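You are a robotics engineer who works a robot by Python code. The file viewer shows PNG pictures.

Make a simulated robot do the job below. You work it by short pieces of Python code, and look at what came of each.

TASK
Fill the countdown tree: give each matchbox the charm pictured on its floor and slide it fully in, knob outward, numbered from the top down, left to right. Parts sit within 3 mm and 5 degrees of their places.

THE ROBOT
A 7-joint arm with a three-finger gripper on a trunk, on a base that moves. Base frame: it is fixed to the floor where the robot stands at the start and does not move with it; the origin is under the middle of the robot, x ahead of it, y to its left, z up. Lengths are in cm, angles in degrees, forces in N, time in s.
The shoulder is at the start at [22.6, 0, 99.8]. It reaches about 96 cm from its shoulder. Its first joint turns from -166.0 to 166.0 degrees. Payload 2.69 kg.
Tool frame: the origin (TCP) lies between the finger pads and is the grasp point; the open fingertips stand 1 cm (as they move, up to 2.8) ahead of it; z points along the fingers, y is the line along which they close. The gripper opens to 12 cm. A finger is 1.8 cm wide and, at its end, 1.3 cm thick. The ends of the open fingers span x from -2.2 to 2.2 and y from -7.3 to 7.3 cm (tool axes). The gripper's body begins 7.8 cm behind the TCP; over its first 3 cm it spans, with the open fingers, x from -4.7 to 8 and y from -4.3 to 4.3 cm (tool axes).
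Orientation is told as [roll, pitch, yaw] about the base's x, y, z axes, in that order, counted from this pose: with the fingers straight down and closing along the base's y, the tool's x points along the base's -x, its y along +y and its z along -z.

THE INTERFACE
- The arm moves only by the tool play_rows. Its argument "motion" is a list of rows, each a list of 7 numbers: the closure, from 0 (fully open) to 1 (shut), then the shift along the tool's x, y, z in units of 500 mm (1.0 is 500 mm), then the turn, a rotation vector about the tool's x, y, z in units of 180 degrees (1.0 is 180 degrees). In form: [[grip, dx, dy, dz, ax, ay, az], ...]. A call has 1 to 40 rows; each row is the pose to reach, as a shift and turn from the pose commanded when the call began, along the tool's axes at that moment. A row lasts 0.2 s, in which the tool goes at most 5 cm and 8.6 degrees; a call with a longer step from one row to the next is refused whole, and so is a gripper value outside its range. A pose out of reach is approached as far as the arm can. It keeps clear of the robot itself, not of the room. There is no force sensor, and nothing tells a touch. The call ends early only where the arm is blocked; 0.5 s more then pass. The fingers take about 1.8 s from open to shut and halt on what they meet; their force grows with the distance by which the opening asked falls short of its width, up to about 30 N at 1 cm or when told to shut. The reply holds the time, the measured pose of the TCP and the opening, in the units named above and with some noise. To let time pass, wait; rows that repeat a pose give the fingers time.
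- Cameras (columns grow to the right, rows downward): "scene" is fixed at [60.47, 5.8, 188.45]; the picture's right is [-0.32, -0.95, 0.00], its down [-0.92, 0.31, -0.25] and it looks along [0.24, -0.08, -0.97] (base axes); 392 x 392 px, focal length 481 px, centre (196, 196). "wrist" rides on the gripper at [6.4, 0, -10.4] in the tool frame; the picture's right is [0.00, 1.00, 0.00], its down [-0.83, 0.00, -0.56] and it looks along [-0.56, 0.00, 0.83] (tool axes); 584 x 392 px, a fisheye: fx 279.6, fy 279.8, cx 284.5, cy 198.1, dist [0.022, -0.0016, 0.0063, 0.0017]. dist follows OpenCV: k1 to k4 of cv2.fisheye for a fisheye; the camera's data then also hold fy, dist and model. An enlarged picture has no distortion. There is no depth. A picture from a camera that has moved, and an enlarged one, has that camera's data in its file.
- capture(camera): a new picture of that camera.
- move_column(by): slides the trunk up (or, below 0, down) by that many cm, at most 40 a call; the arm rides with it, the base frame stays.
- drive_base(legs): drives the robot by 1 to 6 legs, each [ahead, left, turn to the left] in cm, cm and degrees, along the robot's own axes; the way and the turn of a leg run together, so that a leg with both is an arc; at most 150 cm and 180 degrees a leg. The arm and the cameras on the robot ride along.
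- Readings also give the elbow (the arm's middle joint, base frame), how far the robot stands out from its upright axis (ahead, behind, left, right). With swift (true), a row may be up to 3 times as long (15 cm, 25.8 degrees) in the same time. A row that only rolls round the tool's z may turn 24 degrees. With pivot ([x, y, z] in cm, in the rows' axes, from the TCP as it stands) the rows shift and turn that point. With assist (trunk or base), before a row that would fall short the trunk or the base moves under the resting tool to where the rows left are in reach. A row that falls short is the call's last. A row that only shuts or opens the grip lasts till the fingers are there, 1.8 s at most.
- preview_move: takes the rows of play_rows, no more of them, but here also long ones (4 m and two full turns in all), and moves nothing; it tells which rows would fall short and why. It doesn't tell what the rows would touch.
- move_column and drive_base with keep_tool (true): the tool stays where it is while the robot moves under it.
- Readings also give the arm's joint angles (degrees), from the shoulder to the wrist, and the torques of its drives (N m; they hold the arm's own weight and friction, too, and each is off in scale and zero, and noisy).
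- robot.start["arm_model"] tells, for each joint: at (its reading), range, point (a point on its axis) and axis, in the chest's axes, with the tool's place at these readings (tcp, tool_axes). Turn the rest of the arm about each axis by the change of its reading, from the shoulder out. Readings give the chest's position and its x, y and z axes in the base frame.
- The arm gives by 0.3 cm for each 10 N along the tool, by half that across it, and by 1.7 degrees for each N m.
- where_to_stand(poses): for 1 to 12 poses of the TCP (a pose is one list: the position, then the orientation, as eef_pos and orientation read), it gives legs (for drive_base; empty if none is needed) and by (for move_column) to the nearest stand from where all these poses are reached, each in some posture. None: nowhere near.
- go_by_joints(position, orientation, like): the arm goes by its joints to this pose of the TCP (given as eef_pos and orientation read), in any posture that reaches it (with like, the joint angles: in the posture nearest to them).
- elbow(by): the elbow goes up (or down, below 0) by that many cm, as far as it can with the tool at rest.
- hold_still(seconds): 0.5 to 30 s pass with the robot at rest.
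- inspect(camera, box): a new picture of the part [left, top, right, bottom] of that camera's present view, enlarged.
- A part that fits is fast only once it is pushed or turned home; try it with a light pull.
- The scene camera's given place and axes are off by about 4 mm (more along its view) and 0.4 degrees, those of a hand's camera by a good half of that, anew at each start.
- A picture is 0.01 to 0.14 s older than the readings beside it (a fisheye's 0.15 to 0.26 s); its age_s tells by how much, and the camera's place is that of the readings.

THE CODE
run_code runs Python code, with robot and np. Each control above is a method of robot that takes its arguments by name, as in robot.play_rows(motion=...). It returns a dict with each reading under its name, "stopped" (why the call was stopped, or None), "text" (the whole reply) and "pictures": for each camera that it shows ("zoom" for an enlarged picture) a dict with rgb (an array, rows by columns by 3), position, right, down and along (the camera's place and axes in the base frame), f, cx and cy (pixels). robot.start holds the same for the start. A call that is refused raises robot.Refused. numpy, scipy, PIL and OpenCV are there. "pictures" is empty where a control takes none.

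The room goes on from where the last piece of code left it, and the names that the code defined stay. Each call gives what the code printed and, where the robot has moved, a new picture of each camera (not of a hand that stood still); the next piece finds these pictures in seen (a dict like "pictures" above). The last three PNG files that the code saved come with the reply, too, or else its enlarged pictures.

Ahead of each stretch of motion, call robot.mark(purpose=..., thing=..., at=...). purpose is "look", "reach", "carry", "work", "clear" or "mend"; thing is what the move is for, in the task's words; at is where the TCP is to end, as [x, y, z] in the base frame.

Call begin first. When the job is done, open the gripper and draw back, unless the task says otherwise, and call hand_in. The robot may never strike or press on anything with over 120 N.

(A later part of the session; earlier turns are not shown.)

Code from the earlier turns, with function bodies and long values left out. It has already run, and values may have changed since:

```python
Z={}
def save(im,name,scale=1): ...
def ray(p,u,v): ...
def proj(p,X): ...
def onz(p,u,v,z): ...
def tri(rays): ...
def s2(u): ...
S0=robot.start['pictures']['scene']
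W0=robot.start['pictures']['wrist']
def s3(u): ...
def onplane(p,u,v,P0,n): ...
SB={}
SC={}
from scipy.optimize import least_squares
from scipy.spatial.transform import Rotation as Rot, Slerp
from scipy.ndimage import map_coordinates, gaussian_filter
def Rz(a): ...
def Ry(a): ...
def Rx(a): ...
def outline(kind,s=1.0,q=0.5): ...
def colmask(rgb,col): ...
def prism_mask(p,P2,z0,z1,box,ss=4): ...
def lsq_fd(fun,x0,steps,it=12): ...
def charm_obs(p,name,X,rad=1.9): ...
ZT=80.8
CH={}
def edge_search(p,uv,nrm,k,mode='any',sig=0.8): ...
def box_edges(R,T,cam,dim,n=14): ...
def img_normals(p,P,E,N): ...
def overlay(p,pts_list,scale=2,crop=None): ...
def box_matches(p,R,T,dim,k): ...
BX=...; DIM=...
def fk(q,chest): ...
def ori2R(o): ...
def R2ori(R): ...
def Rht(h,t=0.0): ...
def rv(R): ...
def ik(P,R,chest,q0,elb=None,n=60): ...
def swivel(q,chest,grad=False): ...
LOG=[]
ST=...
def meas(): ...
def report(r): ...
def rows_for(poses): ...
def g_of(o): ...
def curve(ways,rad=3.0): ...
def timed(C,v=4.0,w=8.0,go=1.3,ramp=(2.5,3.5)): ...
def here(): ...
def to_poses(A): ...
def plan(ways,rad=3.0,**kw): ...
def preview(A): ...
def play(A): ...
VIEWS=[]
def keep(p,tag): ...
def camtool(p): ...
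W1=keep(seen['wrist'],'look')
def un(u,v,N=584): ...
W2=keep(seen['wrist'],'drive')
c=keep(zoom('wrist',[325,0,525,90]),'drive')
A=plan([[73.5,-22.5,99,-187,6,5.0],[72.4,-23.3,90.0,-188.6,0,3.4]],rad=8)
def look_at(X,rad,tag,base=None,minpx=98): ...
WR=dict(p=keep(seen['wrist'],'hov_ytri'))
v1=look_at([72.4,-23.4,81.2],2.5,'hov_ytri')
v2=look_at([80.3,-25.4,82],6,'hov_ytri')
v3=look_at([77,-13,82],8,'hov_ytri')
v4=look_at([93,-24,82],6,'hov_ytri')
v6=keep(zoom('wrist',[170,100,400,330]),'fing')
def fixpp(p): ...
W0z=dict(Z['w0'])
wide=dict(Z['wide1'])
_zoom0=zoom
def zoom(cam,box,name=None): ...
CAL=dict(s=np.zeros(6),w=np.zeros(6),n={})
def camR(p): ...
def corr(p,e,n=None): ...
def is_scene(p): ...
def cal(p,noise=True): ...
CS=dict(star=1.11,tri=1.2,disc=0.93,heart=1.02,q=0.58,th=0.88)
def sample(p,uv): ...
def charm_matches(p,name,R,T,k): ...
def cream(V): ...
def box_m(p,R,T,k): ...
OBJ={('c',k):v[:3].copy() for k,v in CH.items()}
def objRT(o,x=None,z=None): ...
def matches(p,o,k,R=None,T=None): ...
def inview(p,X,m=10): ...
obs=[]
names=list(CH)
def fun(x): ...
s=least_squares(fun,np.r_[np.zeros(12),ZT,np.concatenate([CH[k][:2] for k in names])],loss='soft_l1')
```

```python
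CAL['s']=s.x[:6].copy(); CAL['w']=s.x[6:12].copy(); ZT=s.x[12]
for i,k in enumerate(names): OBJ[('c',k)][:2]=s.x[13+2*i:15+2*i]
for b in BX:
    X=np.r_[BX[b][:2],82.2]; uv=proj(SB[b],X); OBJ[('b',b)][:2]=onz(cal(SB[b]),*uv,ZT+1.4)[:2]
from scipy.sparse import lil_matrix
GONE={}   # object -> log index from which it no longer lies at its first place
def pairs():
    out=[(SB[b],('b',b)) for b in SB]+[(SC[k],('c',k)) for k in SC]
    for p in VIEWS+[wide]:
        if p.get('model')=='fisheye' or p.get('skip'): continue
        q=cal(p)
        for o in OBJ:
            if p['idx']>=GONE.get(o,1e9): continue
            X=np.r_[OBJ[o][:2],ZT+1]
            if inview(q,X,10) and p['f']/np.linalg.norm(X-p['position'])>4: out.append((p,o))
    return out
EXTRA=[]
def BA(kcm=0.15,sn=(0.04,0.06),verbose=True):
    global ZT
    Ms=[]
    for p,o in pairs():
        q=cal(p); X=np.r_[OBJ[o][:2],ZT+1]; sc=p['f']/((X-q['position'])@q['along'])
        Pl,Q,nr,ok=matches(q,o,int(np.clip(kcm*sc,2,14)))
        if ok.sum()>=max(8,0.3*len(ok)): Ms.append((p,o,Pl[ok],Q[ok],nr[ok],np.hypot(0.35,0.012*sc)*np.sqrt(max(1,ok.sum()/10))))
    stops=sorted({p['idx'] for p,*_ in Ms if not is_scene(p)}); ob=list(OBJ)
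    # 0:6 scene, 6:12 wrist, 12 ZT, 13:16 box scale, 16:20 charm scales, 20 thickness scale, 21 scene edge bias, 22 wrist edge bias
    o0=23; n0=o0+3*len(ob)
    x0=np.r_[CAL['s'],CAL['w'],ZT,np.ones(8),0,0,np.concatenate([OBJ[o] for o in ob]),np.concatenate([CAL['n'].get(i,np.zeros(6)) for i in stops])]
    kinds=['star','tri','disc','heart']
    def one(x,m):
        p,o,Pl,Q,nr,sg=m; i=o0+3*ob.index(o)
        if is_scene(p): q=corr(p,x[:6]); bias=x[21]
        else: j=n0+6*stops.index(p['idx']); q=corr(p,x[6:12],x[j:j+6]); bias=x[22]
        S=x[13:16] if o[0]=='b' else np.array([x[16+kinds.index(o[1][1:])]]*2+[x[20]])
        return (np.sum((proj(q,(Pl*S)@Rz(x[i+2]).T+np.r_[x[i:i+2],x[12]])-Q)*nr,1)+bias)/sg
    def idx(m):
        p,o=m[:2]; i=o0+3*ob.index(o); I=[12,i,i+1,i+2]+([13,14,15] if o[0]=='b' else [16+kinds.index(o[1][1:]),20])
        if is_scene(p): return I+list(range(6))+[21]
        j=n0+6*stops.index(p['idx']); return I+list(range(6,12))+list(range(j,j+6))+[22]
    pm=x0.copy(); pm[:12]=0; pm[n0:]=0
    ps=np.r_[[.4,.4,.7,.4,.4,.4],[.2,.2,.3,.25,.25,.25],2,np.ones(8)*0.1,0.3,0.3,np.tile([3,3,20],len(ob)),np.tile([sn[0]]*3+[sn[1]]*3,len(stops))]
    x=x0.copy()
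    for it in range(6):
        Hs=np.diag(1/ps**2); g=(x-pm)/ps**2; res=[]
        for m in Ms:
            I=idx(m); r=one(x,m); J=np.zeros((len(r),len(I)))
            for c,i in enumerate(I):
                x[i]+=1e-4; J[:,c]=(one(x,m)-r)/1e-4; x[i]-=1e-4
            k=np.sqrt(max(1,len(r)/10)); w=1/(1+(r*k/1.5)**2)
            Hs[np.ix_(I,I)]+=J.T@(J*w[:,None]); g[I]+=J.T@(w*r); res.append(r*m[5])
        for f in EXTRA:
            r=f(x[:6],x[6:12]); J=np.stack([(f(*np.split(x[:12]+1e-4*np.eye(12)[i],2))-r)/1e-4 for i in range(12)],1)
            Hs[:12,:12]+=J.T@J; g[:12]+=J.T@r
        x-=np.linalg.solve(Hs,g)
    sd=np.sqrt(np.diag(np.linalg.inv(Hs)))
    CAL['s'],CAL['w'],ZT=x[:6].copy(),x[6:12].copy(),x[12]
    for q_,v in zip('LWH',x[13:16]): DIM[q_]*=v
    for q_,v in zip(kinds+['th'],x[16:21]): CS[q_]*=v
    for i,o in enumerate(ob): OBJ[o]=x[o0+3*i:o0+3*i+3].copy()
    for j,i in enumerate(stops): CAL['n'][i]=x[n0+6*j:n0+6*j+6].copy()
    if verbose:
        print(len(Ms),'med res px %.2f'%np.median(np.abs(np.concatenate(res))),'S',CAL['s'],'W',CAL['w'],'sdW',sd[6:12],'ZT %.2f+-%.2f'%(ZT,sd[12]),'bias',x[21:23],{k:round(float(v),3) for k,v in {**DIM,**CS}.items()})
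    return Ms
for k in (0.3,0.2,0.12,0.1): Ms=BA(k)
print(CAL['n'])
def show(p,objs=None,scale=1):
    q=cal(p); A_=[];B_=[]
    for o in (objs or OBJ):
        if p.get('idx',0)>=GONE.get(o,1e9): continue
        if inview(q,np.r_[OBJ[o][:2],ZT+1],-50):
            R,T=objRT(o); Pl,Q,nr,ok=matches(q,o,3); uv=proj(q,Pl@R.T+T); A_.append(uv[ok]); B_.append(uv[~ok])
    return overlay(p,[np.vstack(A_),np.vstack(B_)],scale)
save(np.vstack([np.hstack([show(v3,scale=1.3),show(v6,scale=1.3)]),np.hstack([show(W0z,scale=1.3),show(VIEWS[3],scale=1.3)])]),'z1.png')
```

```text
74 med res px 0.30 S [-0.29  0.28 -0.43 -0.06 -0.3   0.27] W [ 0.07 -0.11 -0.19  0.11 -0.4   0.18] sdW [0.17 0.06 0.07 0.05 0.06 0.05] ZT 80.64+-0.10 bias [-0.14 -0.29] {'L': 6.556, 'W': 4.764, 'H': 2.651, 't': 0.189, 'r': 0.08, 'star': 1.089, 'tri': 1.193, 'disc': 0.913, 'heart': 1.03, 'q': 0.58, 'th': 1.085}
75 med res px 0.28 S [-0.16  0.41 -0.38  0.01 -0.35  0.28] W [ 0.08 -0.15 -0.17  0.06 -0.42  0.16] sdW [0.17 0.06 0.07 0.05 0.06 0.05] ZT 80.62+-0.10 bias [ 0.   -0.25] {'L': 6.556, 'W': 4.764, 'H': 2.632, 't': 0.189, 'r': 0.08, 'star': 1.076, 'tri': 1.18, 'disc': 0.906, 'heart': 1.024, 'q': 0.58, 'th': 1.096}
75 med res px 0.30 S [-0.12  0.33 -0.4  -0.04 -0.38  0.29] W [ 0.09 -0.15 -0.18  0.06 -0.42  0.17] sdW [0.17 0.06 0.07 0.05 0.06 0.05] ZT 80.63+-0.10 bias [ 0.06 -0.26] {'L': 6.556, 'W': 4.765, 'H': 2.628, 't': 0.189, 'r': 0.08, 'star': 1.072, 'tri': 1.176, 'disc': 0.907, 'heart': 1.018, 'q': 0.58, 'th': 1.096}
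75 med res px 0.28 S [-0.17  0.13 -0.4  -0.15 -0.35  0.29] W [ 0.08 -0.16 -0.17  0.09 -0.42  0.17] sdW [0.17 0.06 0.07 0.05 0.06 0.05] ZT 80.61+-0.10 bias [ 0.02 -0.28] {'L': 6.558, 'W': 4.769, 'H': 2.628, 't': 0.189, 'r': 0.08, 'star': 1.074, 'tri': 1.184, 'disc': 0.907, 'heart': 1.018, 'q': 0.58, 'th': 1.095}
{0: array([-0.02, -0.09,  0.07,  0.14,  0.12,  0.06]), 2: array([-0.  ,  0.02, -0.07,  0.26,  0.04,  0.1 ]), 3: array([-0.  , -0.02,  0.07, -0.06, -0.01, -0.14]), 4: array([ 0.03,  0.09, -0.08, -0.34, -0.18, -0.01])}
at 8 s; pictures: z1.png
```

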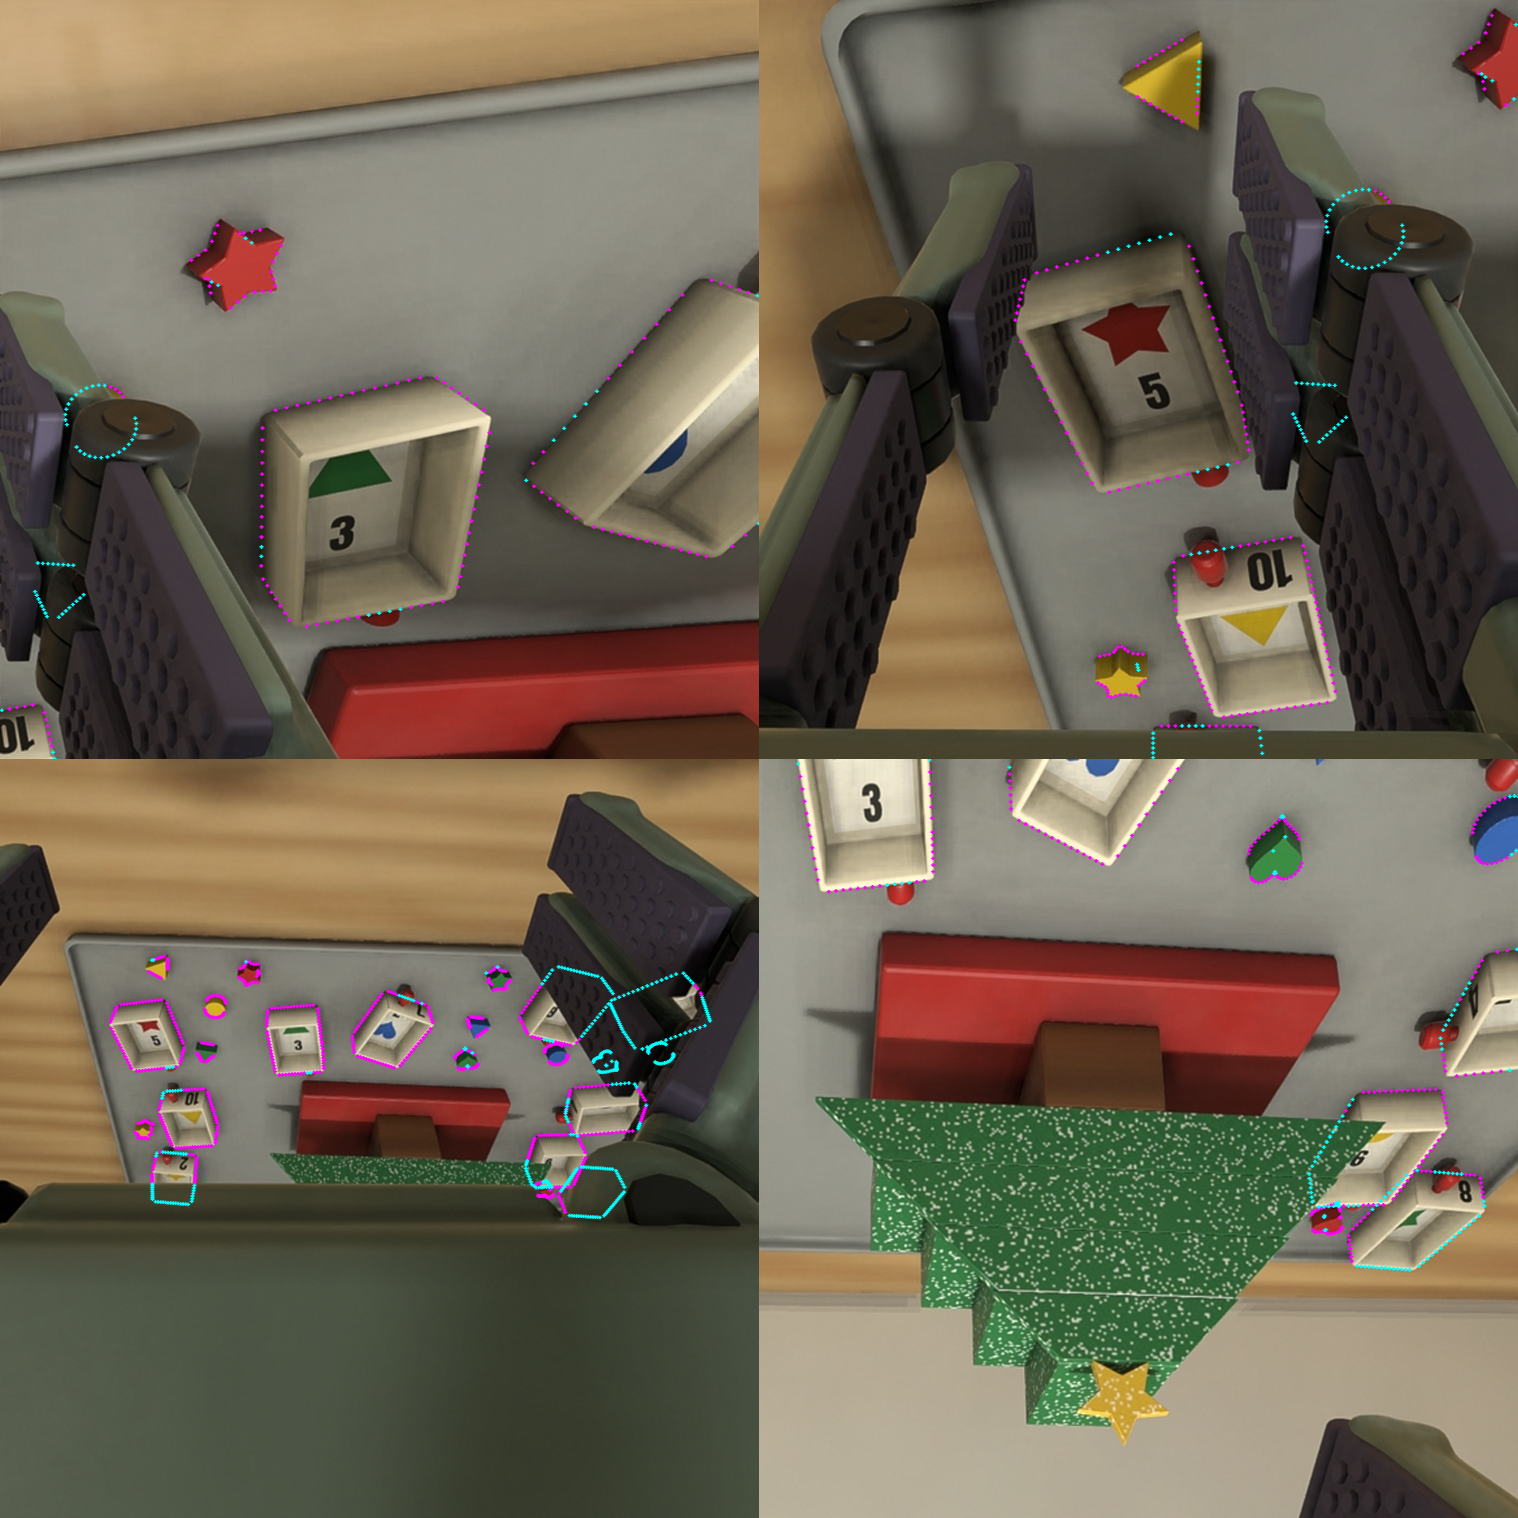

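```python
import copy
def snap(): return copy.deepcopy((CAL,ZT,DIM,CS,OBJ))
def restore(S):
    global CAL,ZT,DIM,CS,OBJ
    CAL,ZT,DIM,CS,OBJ=copy.deepcopy(S)
S_=snap()
wide['skip']=True
for k in (0.2,0.12,0.1): Ms=BA(k,verbose=k==0.1)
print(CAL['n'])
for k in (0.2,0.12,0.1): Ms=BA(k,sn=(0.3,0.5),verbose=k==0.1)
print({i:v+CAL['w'] for i,v in CAL['n'].items()})
for m in Ms:
    if not is_scene(m[0]):
        q=cal(m[0]); R,T=objRT(m[1]); r=np.sum((proj(q,m[2]@R.T+T)-m[3])*m[4],1)
        print(m[0]['tag'],int(m[0]['f']),m[1],len(r),'mean %.2f sd %.2f'%(r.mean(),r.std()),end=' | ')
```

```text
76 med res px 0.28 S [-0.15  0.13 -0.4  -0.15 -0.36  0.29] W [ 0.09 -0.16 -0.17  0.09 -0.42  0.18] sdW [0.16 0.06 0.07 0.05 0.06 0.05] ZT 80.61+-0.10 bias [ 0.03 -0.28] {'L': 6.557, 'W': 4.767, 'H': 2.63, 't': 0.189, 'r': 0.08, 'star': 1.073, 'tri': 1.183, 'disc': 0.908, 'heart': 1.017, 'q': 0.58, 'th': 1.097}
{0: array([-0.02, -0.09,  0.07,  0.14,  0.12,  0.06]), 2: array([-0.  ,  0.02, -0.07,  0.26,  0.04,  0.1 ]), 3: array([-0.01, -0.02,  0.07, -0.06, -0.01, -0.14]), 4: array([ 0.03,  0.09, -0.08, -0.34, -0.18, -0.01])}
76 med res px 0.28 S [-0.01  0.15 -0.38 -0.01 -0.46  0.13] W [-0.01 -0.01  0.03  0.01 -0.14  0.03] sdW [0.18 0.17 0.22 0.18 0.2  0.19] ZT 80.64+-0.35 bias [ 0.05 -0.3 ] {'L': 6.556, 'W': 4.764, 'H': 2.637, 't': 0.189, 'r': 0.08, 'star': 1.072, 'tri': 1.185, 'disc': 0.907, 'heart': 1.016, 'q': 0.58, 'th': 1.099}
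{0: array([-0.24, -0.12,  0.13,  0.09, -0.06,  0.07]), 2: array([-0.08, -0.04,  0.02,  0.35, -0.19,  0.25]), 3: array([ 0.16, -0.09,  0.11, -0.03, -0.35, -0.1 ]), 4: array([ 0.09,  0.16, -0.11, -0.34, -0.54,  0.05])}
look 1079 ('c', 'ystar') 26 mean 0.14 sd 0.60 | look 1079 ('c', 'gtri') 16 mean 0.23 sd 0.08 | look 1079 ('b', 2) 61 mean 0.55 sd 0.80 | look 1079 ('b', 10) 64 mean 0.29 sd 0.38 | look 817 ('c', 'rheart') 33 mean 0.42 sd 0.49 | look 817 ('c', 'bdisc') 32 mean 0.20 sd 0.33 | look 817 ('c', 'bheart') 42 mean 0.32 sd 0.43 | look 817 ('c', 'rdisc') 32 mean 0.48 sd 0.38 | look 817 ('c', 'gheart') 25 mean 0.38 sd 0.21 | look 817 ('c', 'btri') 24 mean 1.01 sd 0.81 | look 817 ('b', 4) 53 mean 0.38 sd 0.41 | look 817 ('b', 6) 41 mean 0.16 sd 0.40 | look 817 ('b', 8) 23 mean 0.22 sd 0.34 | look 689 ('c', 'rheart') 34 mean 0.49 sd 0.53 | look 689 ('c', 'bdisc') 20 mean 0.32 sd 0.30 | look 689 ('c', 'gheart') 36 mean 0.44 sd 0.29 | look 689 ('b', 6) 42 mean 0.06 sd 0.28 | look 689 ('b', 8) 23 mean 0.11 sd 0.46 | drive 457 ('c', 'rheart') 14 mean 0.12 sd 0.43 | drive 457 ('b', 6) 29 mean 0.38 sd 0.26 | drive 457 ('b', 8) 22 mean 0.38 sd 0.35 | drive 1144 ('b', 2) 52 mean 0.61 sd 0.75 | hov_ytri 1519 ('c', 'ytri') 16 mean 0.24 sd 0.26 | hov_ytri 1069 ('b', 5) 59 mean 0.74 sd 1.22 | hov_ytri 571 ('c', 'rstar') 26 mean -0.04 sd 0.82 | hov_ytri 571 ('b', 3) 63 mean 0.84 sd 0.74 | hov_ytri 571 ('b', 7) 36 mean 0.06 sd 0.43 | hov_ytri 1316 ('c', 'ystar') 26 mean 0.45 sd 0.37 | hov_ytri 1316 ('b', 10) 56 mean 0.29 sd 0.61 | hov_ytri 577 ('c', 'gheart') 40 mean 0.15 sd 0.23 | hov_ytri 577 ('c', 'btri') 24 mean 0.46 sd 0.19 | hov_ytri 577 ('b', 7) 51 mean 0.21 sd 0.38 | fing 621 ('c', 'ystar') 27 mean 0.29 sd 0.40 | fing 621 ('c', 'ytri') 19 mean -0.09 sd 0.91 | fing 621 ('b', 5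) 59 mean 0.51 sd 0.69 | fing 621 ('b', 10) 64 mean 0.25 sd 0.43 | start 405 ('c', 'rheart') 22 mean 0.13 sd 1.08 | start 405 ('c', 'ystar') 30 mean 0.05 sd 0.62 | start 405 ('c', 'gtri') 24 mean 0.61 sd 0.11 | start 405 ('c', 'bdisc') 32 mean 0.97 sd 0.57 | start 405 ('c', 'rstar') 29 mean 0.40 sd 0.49 | start 405 ('c', 'ydisc') 32 mean 0.47 sd 0.26 | start 405 ('c', 'gstar') 28 mean 0.54 sd 0.53 | start 405 ('c', 'ytri') 24 mean 0.66 sd 0.31 | start 405 ('c', 'gheart') 37 mean 0.87 sd 0.32 | start 405 ('c', 'btri') 24 mean 0.43 sd 0.10 | start 405 ('b', 2) 30 mean 0.37 sd 0.54 | start 405 ('b', 3) 68 mean 0.14 sd 0.48 | start 405 ('b', 4) 42 mean 0.41 sd 0.86 | start 405 ('b', 5) 67 mean -0.02 sd 0.42 | start 405 ('b', 6) 51 mean 0.19 sd 0.58 | start 405 ('b', 7) 63 mean 0.04 sd 0.32 | start 405 ('b', 9) 27 mean 0.25 sd 0.29 | start 405 ('b', 10) 61 mean 0.06 sd 0.52 |
at 8 s; pictures: none, as the robot has not moved
```

```python
restore(S_)
pa=zoom('wrist',[200,135,300,235]); pb=zoom('wrist',[285,112,385,212]); pc=zoom('wrist',[285,160,385,260])
def bright(I,g=0.55): return (255*(I/255.)**g).astype(np.uint8)
save(bright(pa['rgb']),'z1.png',2); save(bright(pb['rgb']),'z2.png',2); save(bright(pc['rgb']),'z3.png',2)
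```

```text
at 8 s; pictures: z1.png, z2.png, z3.png
```

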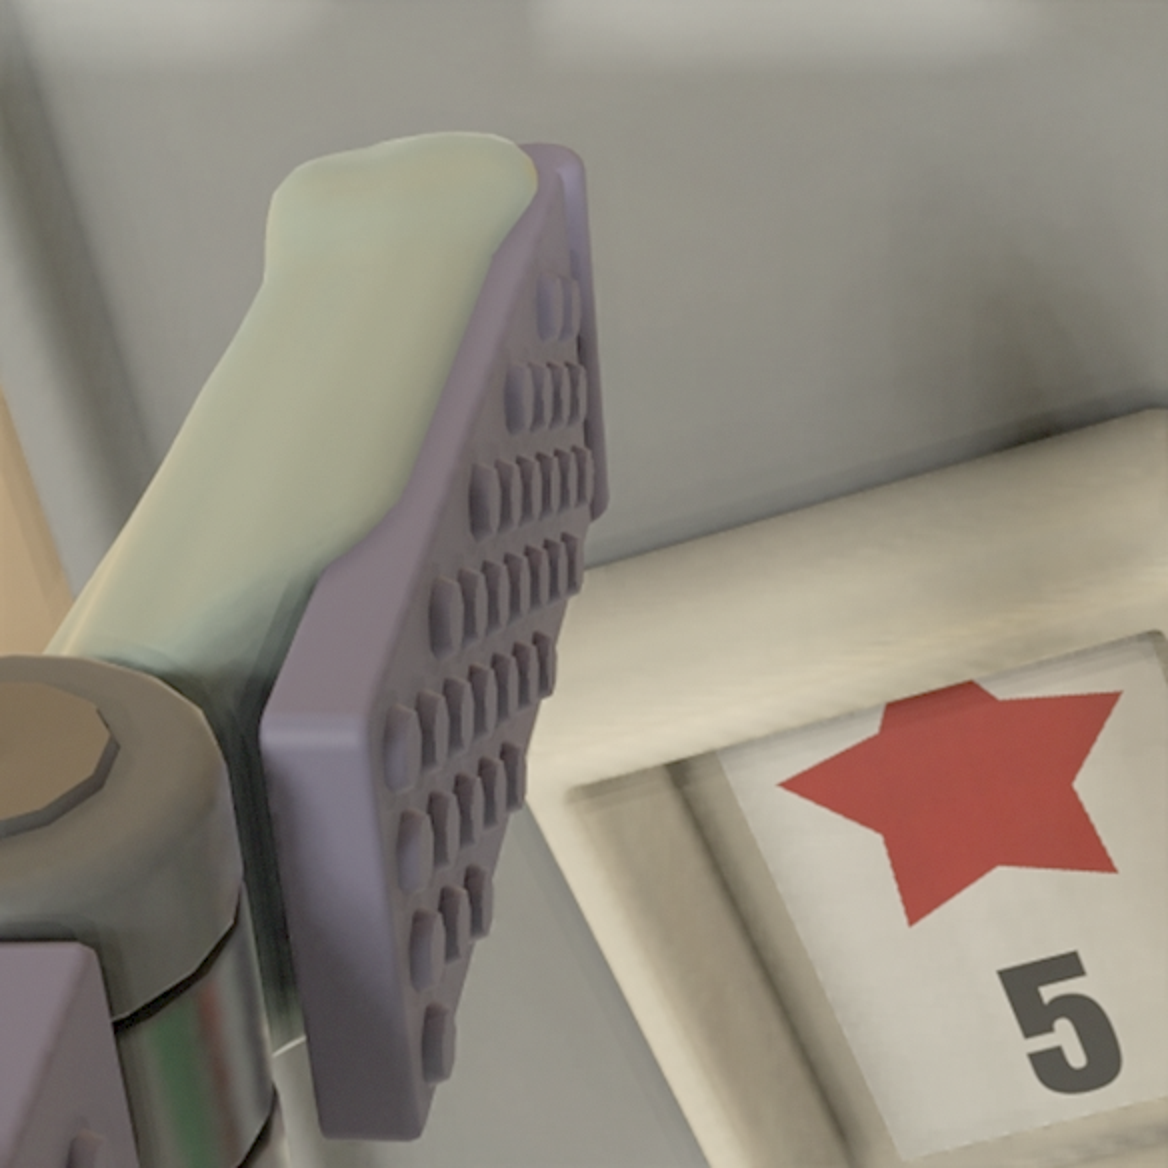

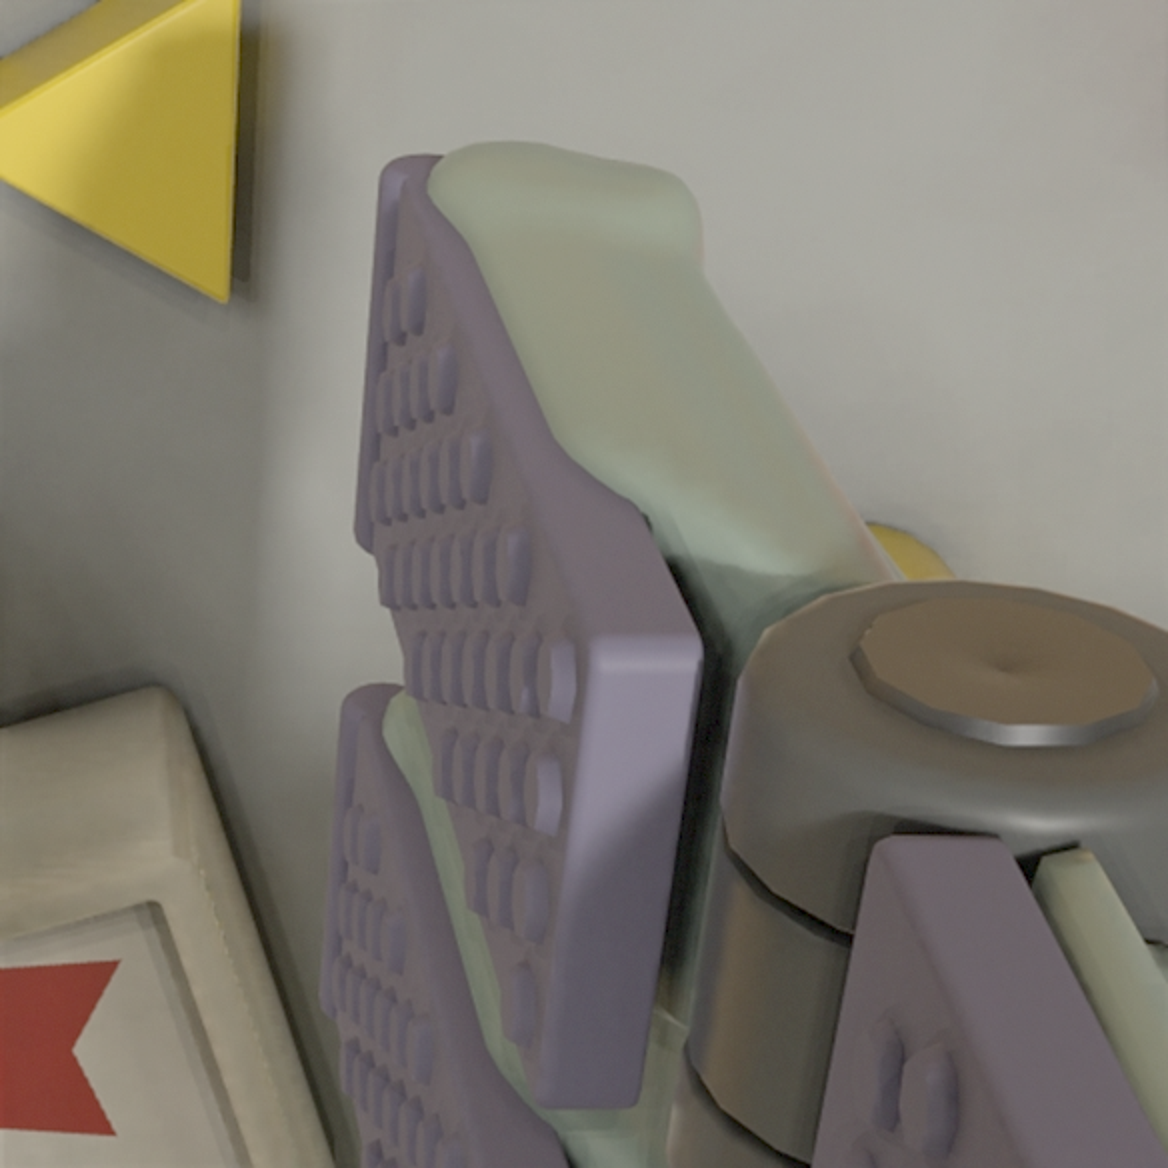

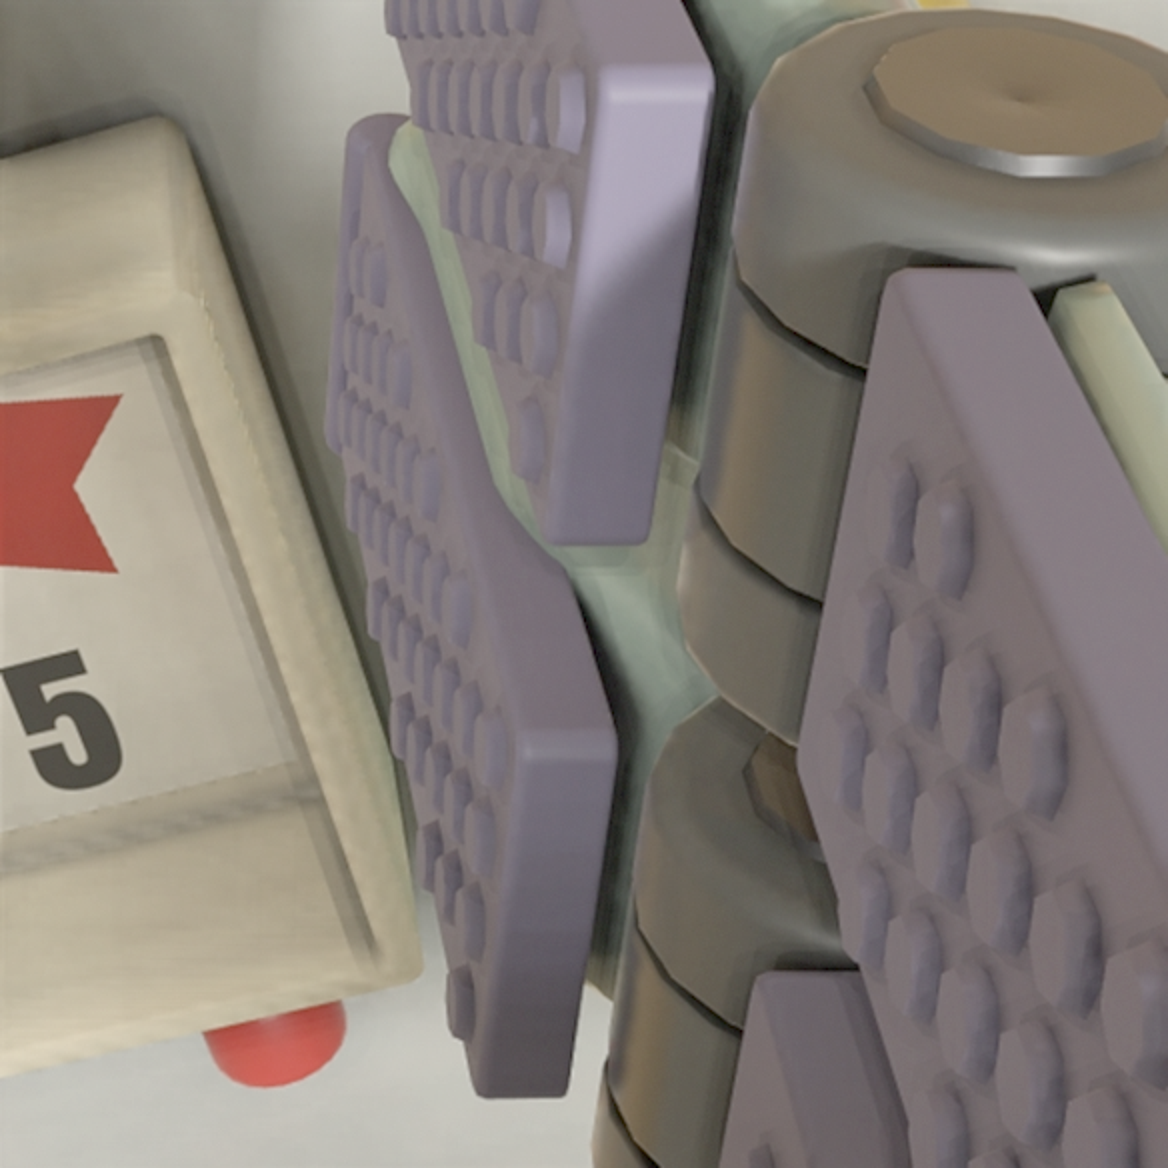

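```python
def local_cam(p,Pc,Rc):
    q=dict(p); q.update(position=Pc,right=Rc[:,0],down=Rc[:,1],along=Rc[:,2]); return q
RC0=np.array([[0,-0.8307,-0.5567],[1,0,0],[0,-0.5567,0.8307]]); RC0=Rot.from_matrix(RC0).as_matrix()
FP=[] # pic, u,v, finger centre, side, near(+1)/far(-1), tip?, opening
for p,o,L in [(pa,3.45,[(581,153,0,-1,1,1),(609,510,0,-1,-1,1),(368,728,0,-1,1,0),(422,1138,0,-1,-1,0)]),
              (pb,3.45,[(381,165,1,1,1,1),(354,545,1,1,-1,1),(594,650,1,1,1,0),(540,1106,1,1,-1,0)]),
              (pc,3.45,[(346,124,-1,1,1,1),(325,445,-1,1,-1,1),(519,742,-1,1,1,0),(476,1096,-1,1,-1,0)]),
              (W0z,12.0,[(62,134,0,-1,1,1),(91,235,0,-1,-1,1),(876,57,1,1,1,1),(843,166,1,1,-1,1),(828,210,-1,1,1,1),(804,297,-1,1,-1,1),(1090,232,1,1,1,0),(1003,420,-1,1,1,0)])]:
    for a in L: FP.append((p,o)+a)
def fun(x):
    Rc=RC0@Rot.from_rotvec(np.radians(x[3:6])).as_matrix(); r=[]
    for p,o,u,v,fc,sd,nf,tip in FP:
        z=(1.0 if o==12 else x[6])-(0.03 if tip else x[7]); y=sd*(o/2+x[10]+(0 if tip else x[8]))
        X=np.array([fc*x[9]+nf*x[11],y,z]); q=local_cam(p,x[:3],Rc)
        r.append((proj(q,X)-[s2(u),s2(v)])/p['f']*np.linalg.norm(X-x[:3])/0.02)
    return np.r_[np.concatenate(r),(x[9]-1.3)/0.04,(x[11]-0.87)/0.04,x[10]/0.04]
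s=least_squares(fun,[6.4,0,-10.4,0,0,0,2.7,4,0.05,1.3,0.87,0][:10]+[0,0.87],loss='soft_l1')
np.set_printoptions(precision=3)
print(s.x); print(np.sqrt(np.diag(np.linalg.inv(s.jac.T@s.jac)))); print(s.fun)
HE=s.x.copy()
for p in (W0,W1,W2,WR['p']):
    P,R=(p['eP'],p['eR']) if 'eP' in p else (np.array(robot.start['eef_pos']),ori2R([0,0,0]))
    print(R.T@(p['position']-P),np.degrees(rv(RC0.T@R.T@camR(p))))
np.set_printoptions(precision=2)
```

```text
[  6.47    0.108 -10.137  -0.051  -0.167  -0.15    2.817   4.567   0.191   1.289   0.011   0.888]
[0.071 0.033 0.057 0.353 0.138 0.11  0.033 0.046 0.015 0.009 0.013 0.007]
[ 0.606  0.753  0.386 -0.797 -0.189 -0.496  0.061  1.025  0.009  0.319 -0.084 -0.666 -0.101 -0.286 -0.751  1.52   0.546  0.358  0.128 -1.782  0.481
 -0.747  0.209  0.55  -0.573  2.002 -0.129 -1.34  -0.501  0.053 -0.283  0.255  1.339  0.198 -0.578  0.426  1.929 -0.58  -5.681 -0.35  -0.273  0.445
  0.287]
[  6.25  -0.04 -10.49] [ 0.     0.063 -0.312]
[  6.223  -0.008 -10.324] [ 0.055  0.199 -0.242]
[  6.221  -0.079 -10.423] [ 0.214  0.123 -0.245]
[  6.289  -0.007 -10.32 ] [ 0.009  0.157 -0.291]
at 8 s; pictures: none, as the robot has not moved
```

```python
PCT=HE[:3].copy(); RCT=RC0@Rot.from_rotvec(np.radians(HE[3:6])).as_matrix()
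def Wprior():
    L=[p for p in VIEWS if p.get('model')=='fisheye']
    t=np.mean([camR(p).T@(p['eP']+p['eR']@PCT-p['position']) for p in L],0); r=np.mean([np.degrees(rv(camR(p).T@p['eR']@RCT)) for p in L],0)
    return np.r_[t,r]
WP=Wprior(); print(WP)
EXTRA[:]=[lambda s,w:(w-WP)/[.03,.04,.04,.12,.08,.08]]
wide['skip']=False
SN=(0.1,0.2)
for k in (0.2,0.12,0.1): Ms=BA(k,sn=SN,verbose=k==0.1)
print(CAL['n'])
def true_tool(p):
    q=cal(p); R=camR(q)@RCT.T; return q['position']-R@PCT,R
def offs(p):
    P,R=true_tool(p); return P-p['cP'],np.degrees(rv(R@p['cR'].T))
print(offs(v1)); print({k:v for k,v in OBJ.items()})
```

```text
[ 0.14 -0.31  0.06 -0.14 -0.33  0.11]
76 med res px 0.27 S [-0.2   0.24 -0.43 -0.05 -0.43  0.28] W [ 0.14 -0.29  0.05 -0.03 -0.33  0.13] sdW [0.03 0.04 0.04 0.08 0.07 0.06] ZT 80.33+-0.13 bias [ 0.05 -0.29] {'L': 6.575, 'W': 4.78, 'H': 2.643, 't': 0.189, 'r': 0.08, 'star': 1.074, 'tri': 1.187, 'disc': 0.908, 'heart': 1.019, 'q': 0.58, 'th': 1.103}
{0: array([-0.1 , -0.08,  0.12,  0.16,  0.16,  0.08]), 2: array([-0.  ,  0.03, -0.15,  0.39, -0.01,  0.16]), 3: array([ 0.04, -0.03,  0.04,  0.04, -0.07, -0.11]), 4: array([ 0.07,  0.16, -0.04, -0.31, -0.28,  0.05])}
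(array([ 0.02, -0.08,  0.18]), array([-0.06, -0.28, -0.48]))
{('c', 'rheart'): array([108.63,  21.35, 348.77]), ('c', 'ystar'): array([ 96.39, -27.77,  31.39]), ('c', 'gtri'): array([ 83.32, -19.41, 106.56]), ('c', 'bdisc'): array([ 83.55,  16.04, -11.22]), ('c', 'rstar'): array([ 73.  , -14.4 ,  53.01]), ('c', 'ydisc'): array([ 77.09, -17.88,  15.82]), ('c', 'bheart'): array([ 84.76,  21.55, 244.17]), ('c', 'gstar'): array([73.63,  8.09, 42.8 ]), ('c', 'rdisc'): array([ 83.37,  26.55, -14.  ]), ('c', 'ytri'): array([ 72.28, -22.45,  21.3 ]), ('c', 'gheart'): array([84.38,  7.11,  8.35]), ('c', 'btri'): array([ 79.6 ,   7.24, 110.93]), ('b', 1): array([ 76.94,  23.53, 123.88]), ('b', 2): array([ 105.1 ,  -25.32, -188.52]), ('b', 3): array([ 80.84, -10.25,   6.2 ]), ('b', 4): array([ 91.34,  23.03, -81.72]), ('b', 5): array([ 80.26, -24.52,   9.2 ]), ('b', 6): array([101.17,  20.29,   2.94]), ('b', 7): array([ 79.41,  -1.15, 155.61]), ('b', 8): array([ 107.94,   26.65, -186.63]), ('b', 9): array([ 76.29,  14.58, -16.2 ]), ('b', 10): array([  93.23,  -22.09, -174.11])}
at 8 s; pictures: none, as the robot has not moved
```

```python
S0c=dict(S0); fixpp(S0c)
q=cal(v1)
f12=lambda u:(u+0.5)/1.2-0.5
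for z in (0,0.5,1.0):
    print(z,'inner',[onz(q,f12(u),f12(v),ZT+z)[:2] for u,v in [(10,158),(350,114),(690,71)]],'outer',[onz(q,f12(u),f12(v),ZT+z)[:2] for u,v in [(10,88),(350,45),(690,1)]])
t1=zoom('scene',[20,115,85,180]); t2=zoom('scene',[240,55,305,120]); t3=zoom('scene',[45,250,110,315])
save(np.hstack([t1['rgb'],t2['rgb']]),'z1.png',2)
t4=keep(zoom('wrist',[165,60,275,170]),'hov_ytri'); t5=keep(zoom('wrist',[190,220,300,330]),'hov_ytri')
save(np.hstack([t4['rgb'],t5['rgb']]),'z2.png',1.3)
c=VIEWS[1]; save(np.hstack([np.rot90(VIEWS[1]['rgb'],2),np.rot90(VIEWS[2]['rgb'],2)]),'z3.png',1.3)
```

```text
0 inner [array([ 69.89, -26.66]), array([ 70.02, -23.08]), array([ 70.16, -19.59])] outer [array([ 69.23, -26.48]), array([ 69.37, -22.97]), array([ 69.5 , -19.55])]
0.5 inner [array([ 69.8 , -26.55]), array([ 69.92, -23.05]), array([ 70.05, -19.66])] outer [array([ 69.15, -26.37]), array([ 69.29, -22.95]), array([ 69.42, -19.62])]
1.0 inner [array([ 69.7 , -26.44]), array([ 69.82, -23.03]), array([ 69.95, -19.72])] outer [array([ 69.07, -26.26]), array([ 69.2 , -22.93]), array([ 69.33, -19.69])]
at 8 s; pictures: z1.png, z2.png, z3.png
```

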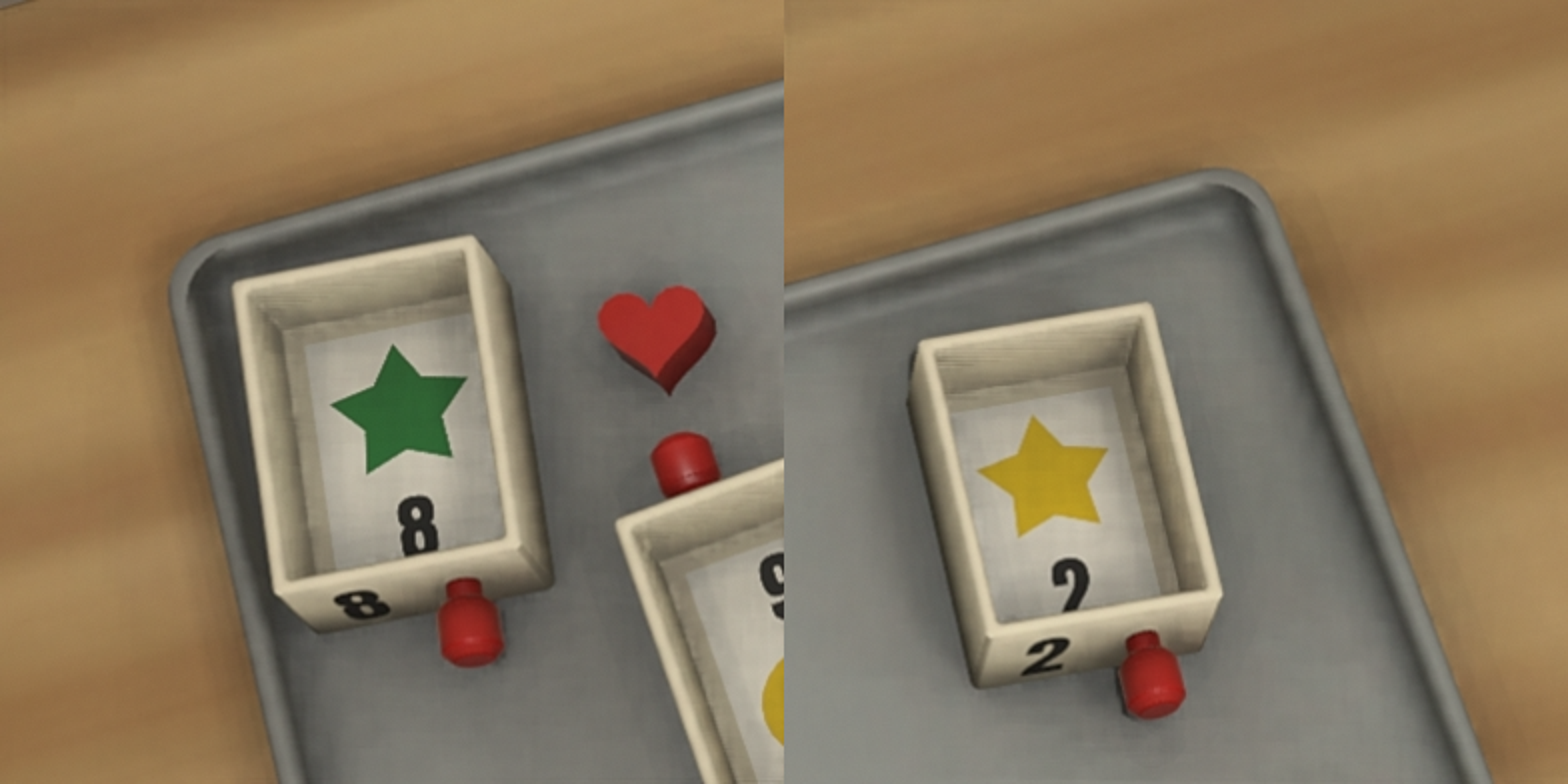

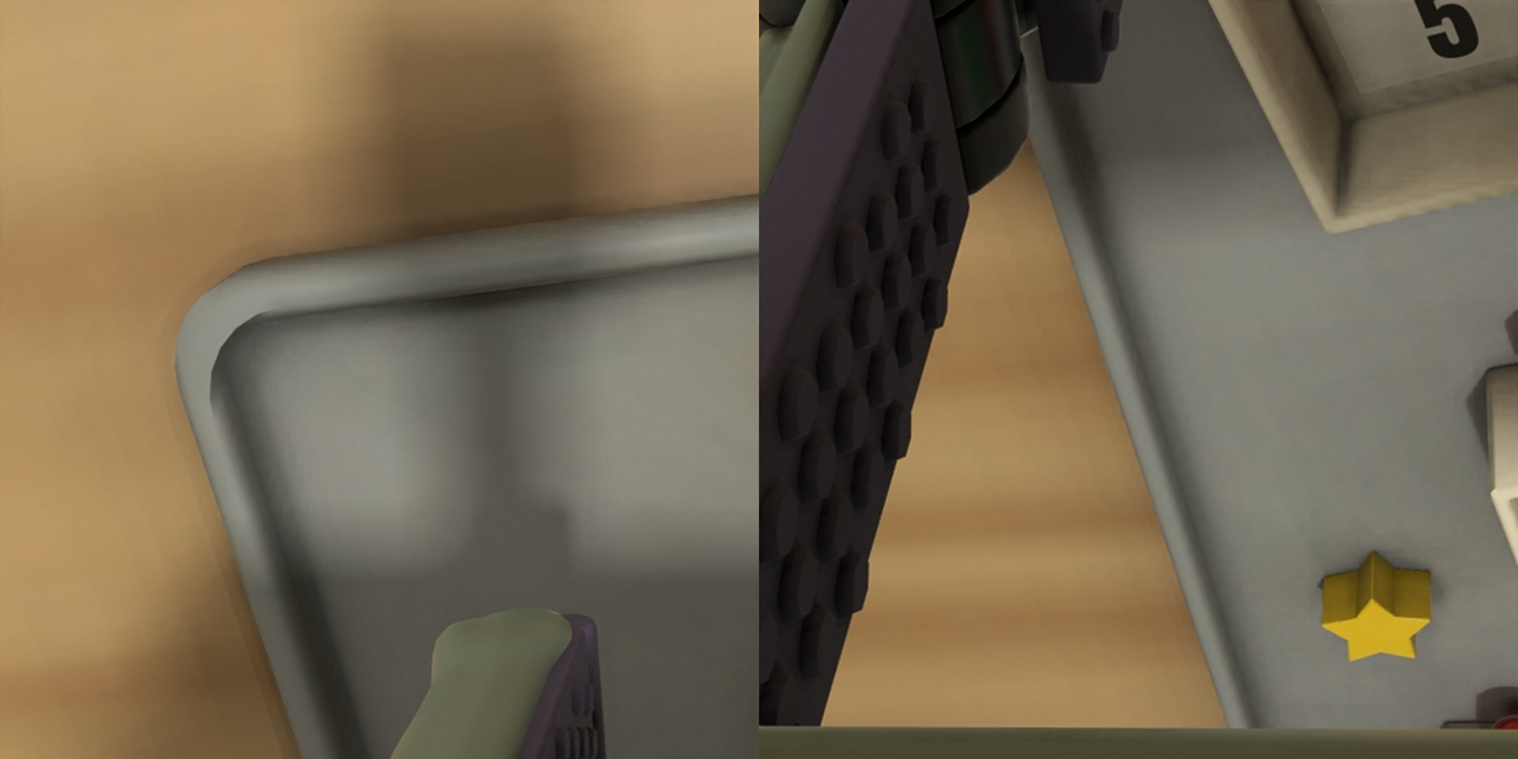

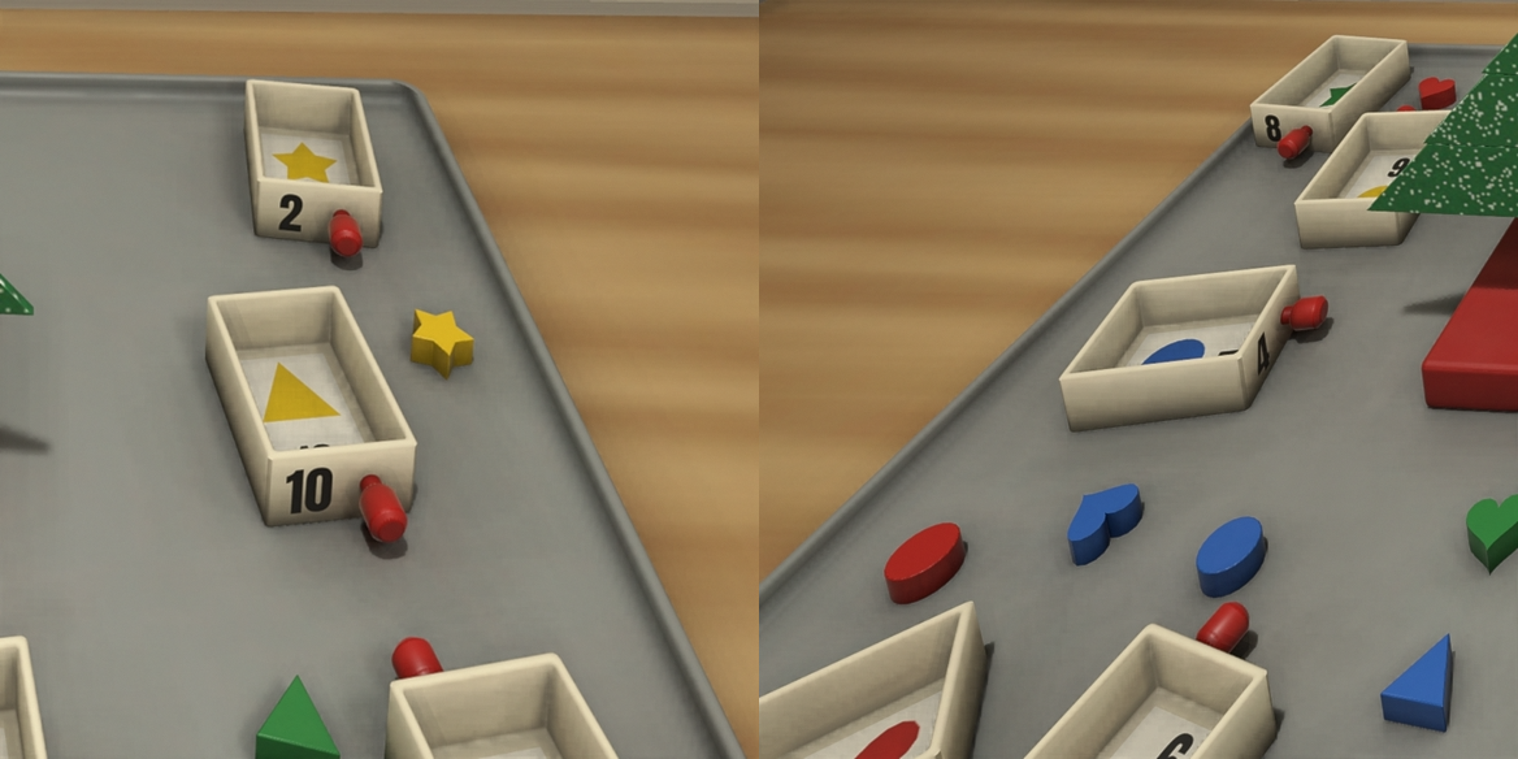

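```python
TIP=2.8
def dirv(h): return np.array([np.cos(np.radians(h)),np.sin(np.radians(h)),0])
def near(h,ref,per=360): return h+per*np.round((ref-h)/per)
def with_grip(A,o,n=1):
    L=A[-1].copy(); L[5]=o; return np.vstack([A]+[L]*n)
dP,dR=offs(v1)
c=OBJ[('c','ytri')]; h=near(c[2]-90,-188,120)
G=np.r_[c[:2],ZT+0.4+TIP]+0.297*dirv(h+90)-0.25*dirv(h)
Gc=G-dP; hc=h-dR[2]; print(G,Gc,hc)
A=plan([[*(Gc+[0,0,2.5]),hc,0,3.0],[*Gc,hc,0,3.0]],rad=2,v=2.0,ramp=(1.5,3))
A=with_grip(A,1.4); print(len(A))
robot.mark(purpose='reach',thing='yellow triangle charm',at=[float(v) for v in Gc])
r=play(A)
GONE[('c','ytri')]=len(LOG)
def wr(tag):
    WR['p']=keep(robot.capture(camera='wrist')['pictures']['wrist'],tag); return WR['p']
wr('grip_ytri')
g1=keep(zoom('wrist',[235,105,345,215]),'grip_ytri'); save(bright(g1['rgb'],0.7),'z1.png',2)
```

```text
[ 72.48 -22.78  83.53] [ 72.46 -22.7   83.35] -188.2157003208368
7
t=10.2 pos [ 72.47 -22.58  83.47] ori [-0.1, 0.0, -8.4] open 1.85 | dP [0.01 0.12 0.12] dR [-0.1   0.01 -0.18] | q [-35.  96.  86. 134.  83.  88.  88.] elb [75.1, 13.28, 107.65] chest [33.6, -4.02, 103.63]
at 10 s; pictures: scene, wrist, z1.png
```

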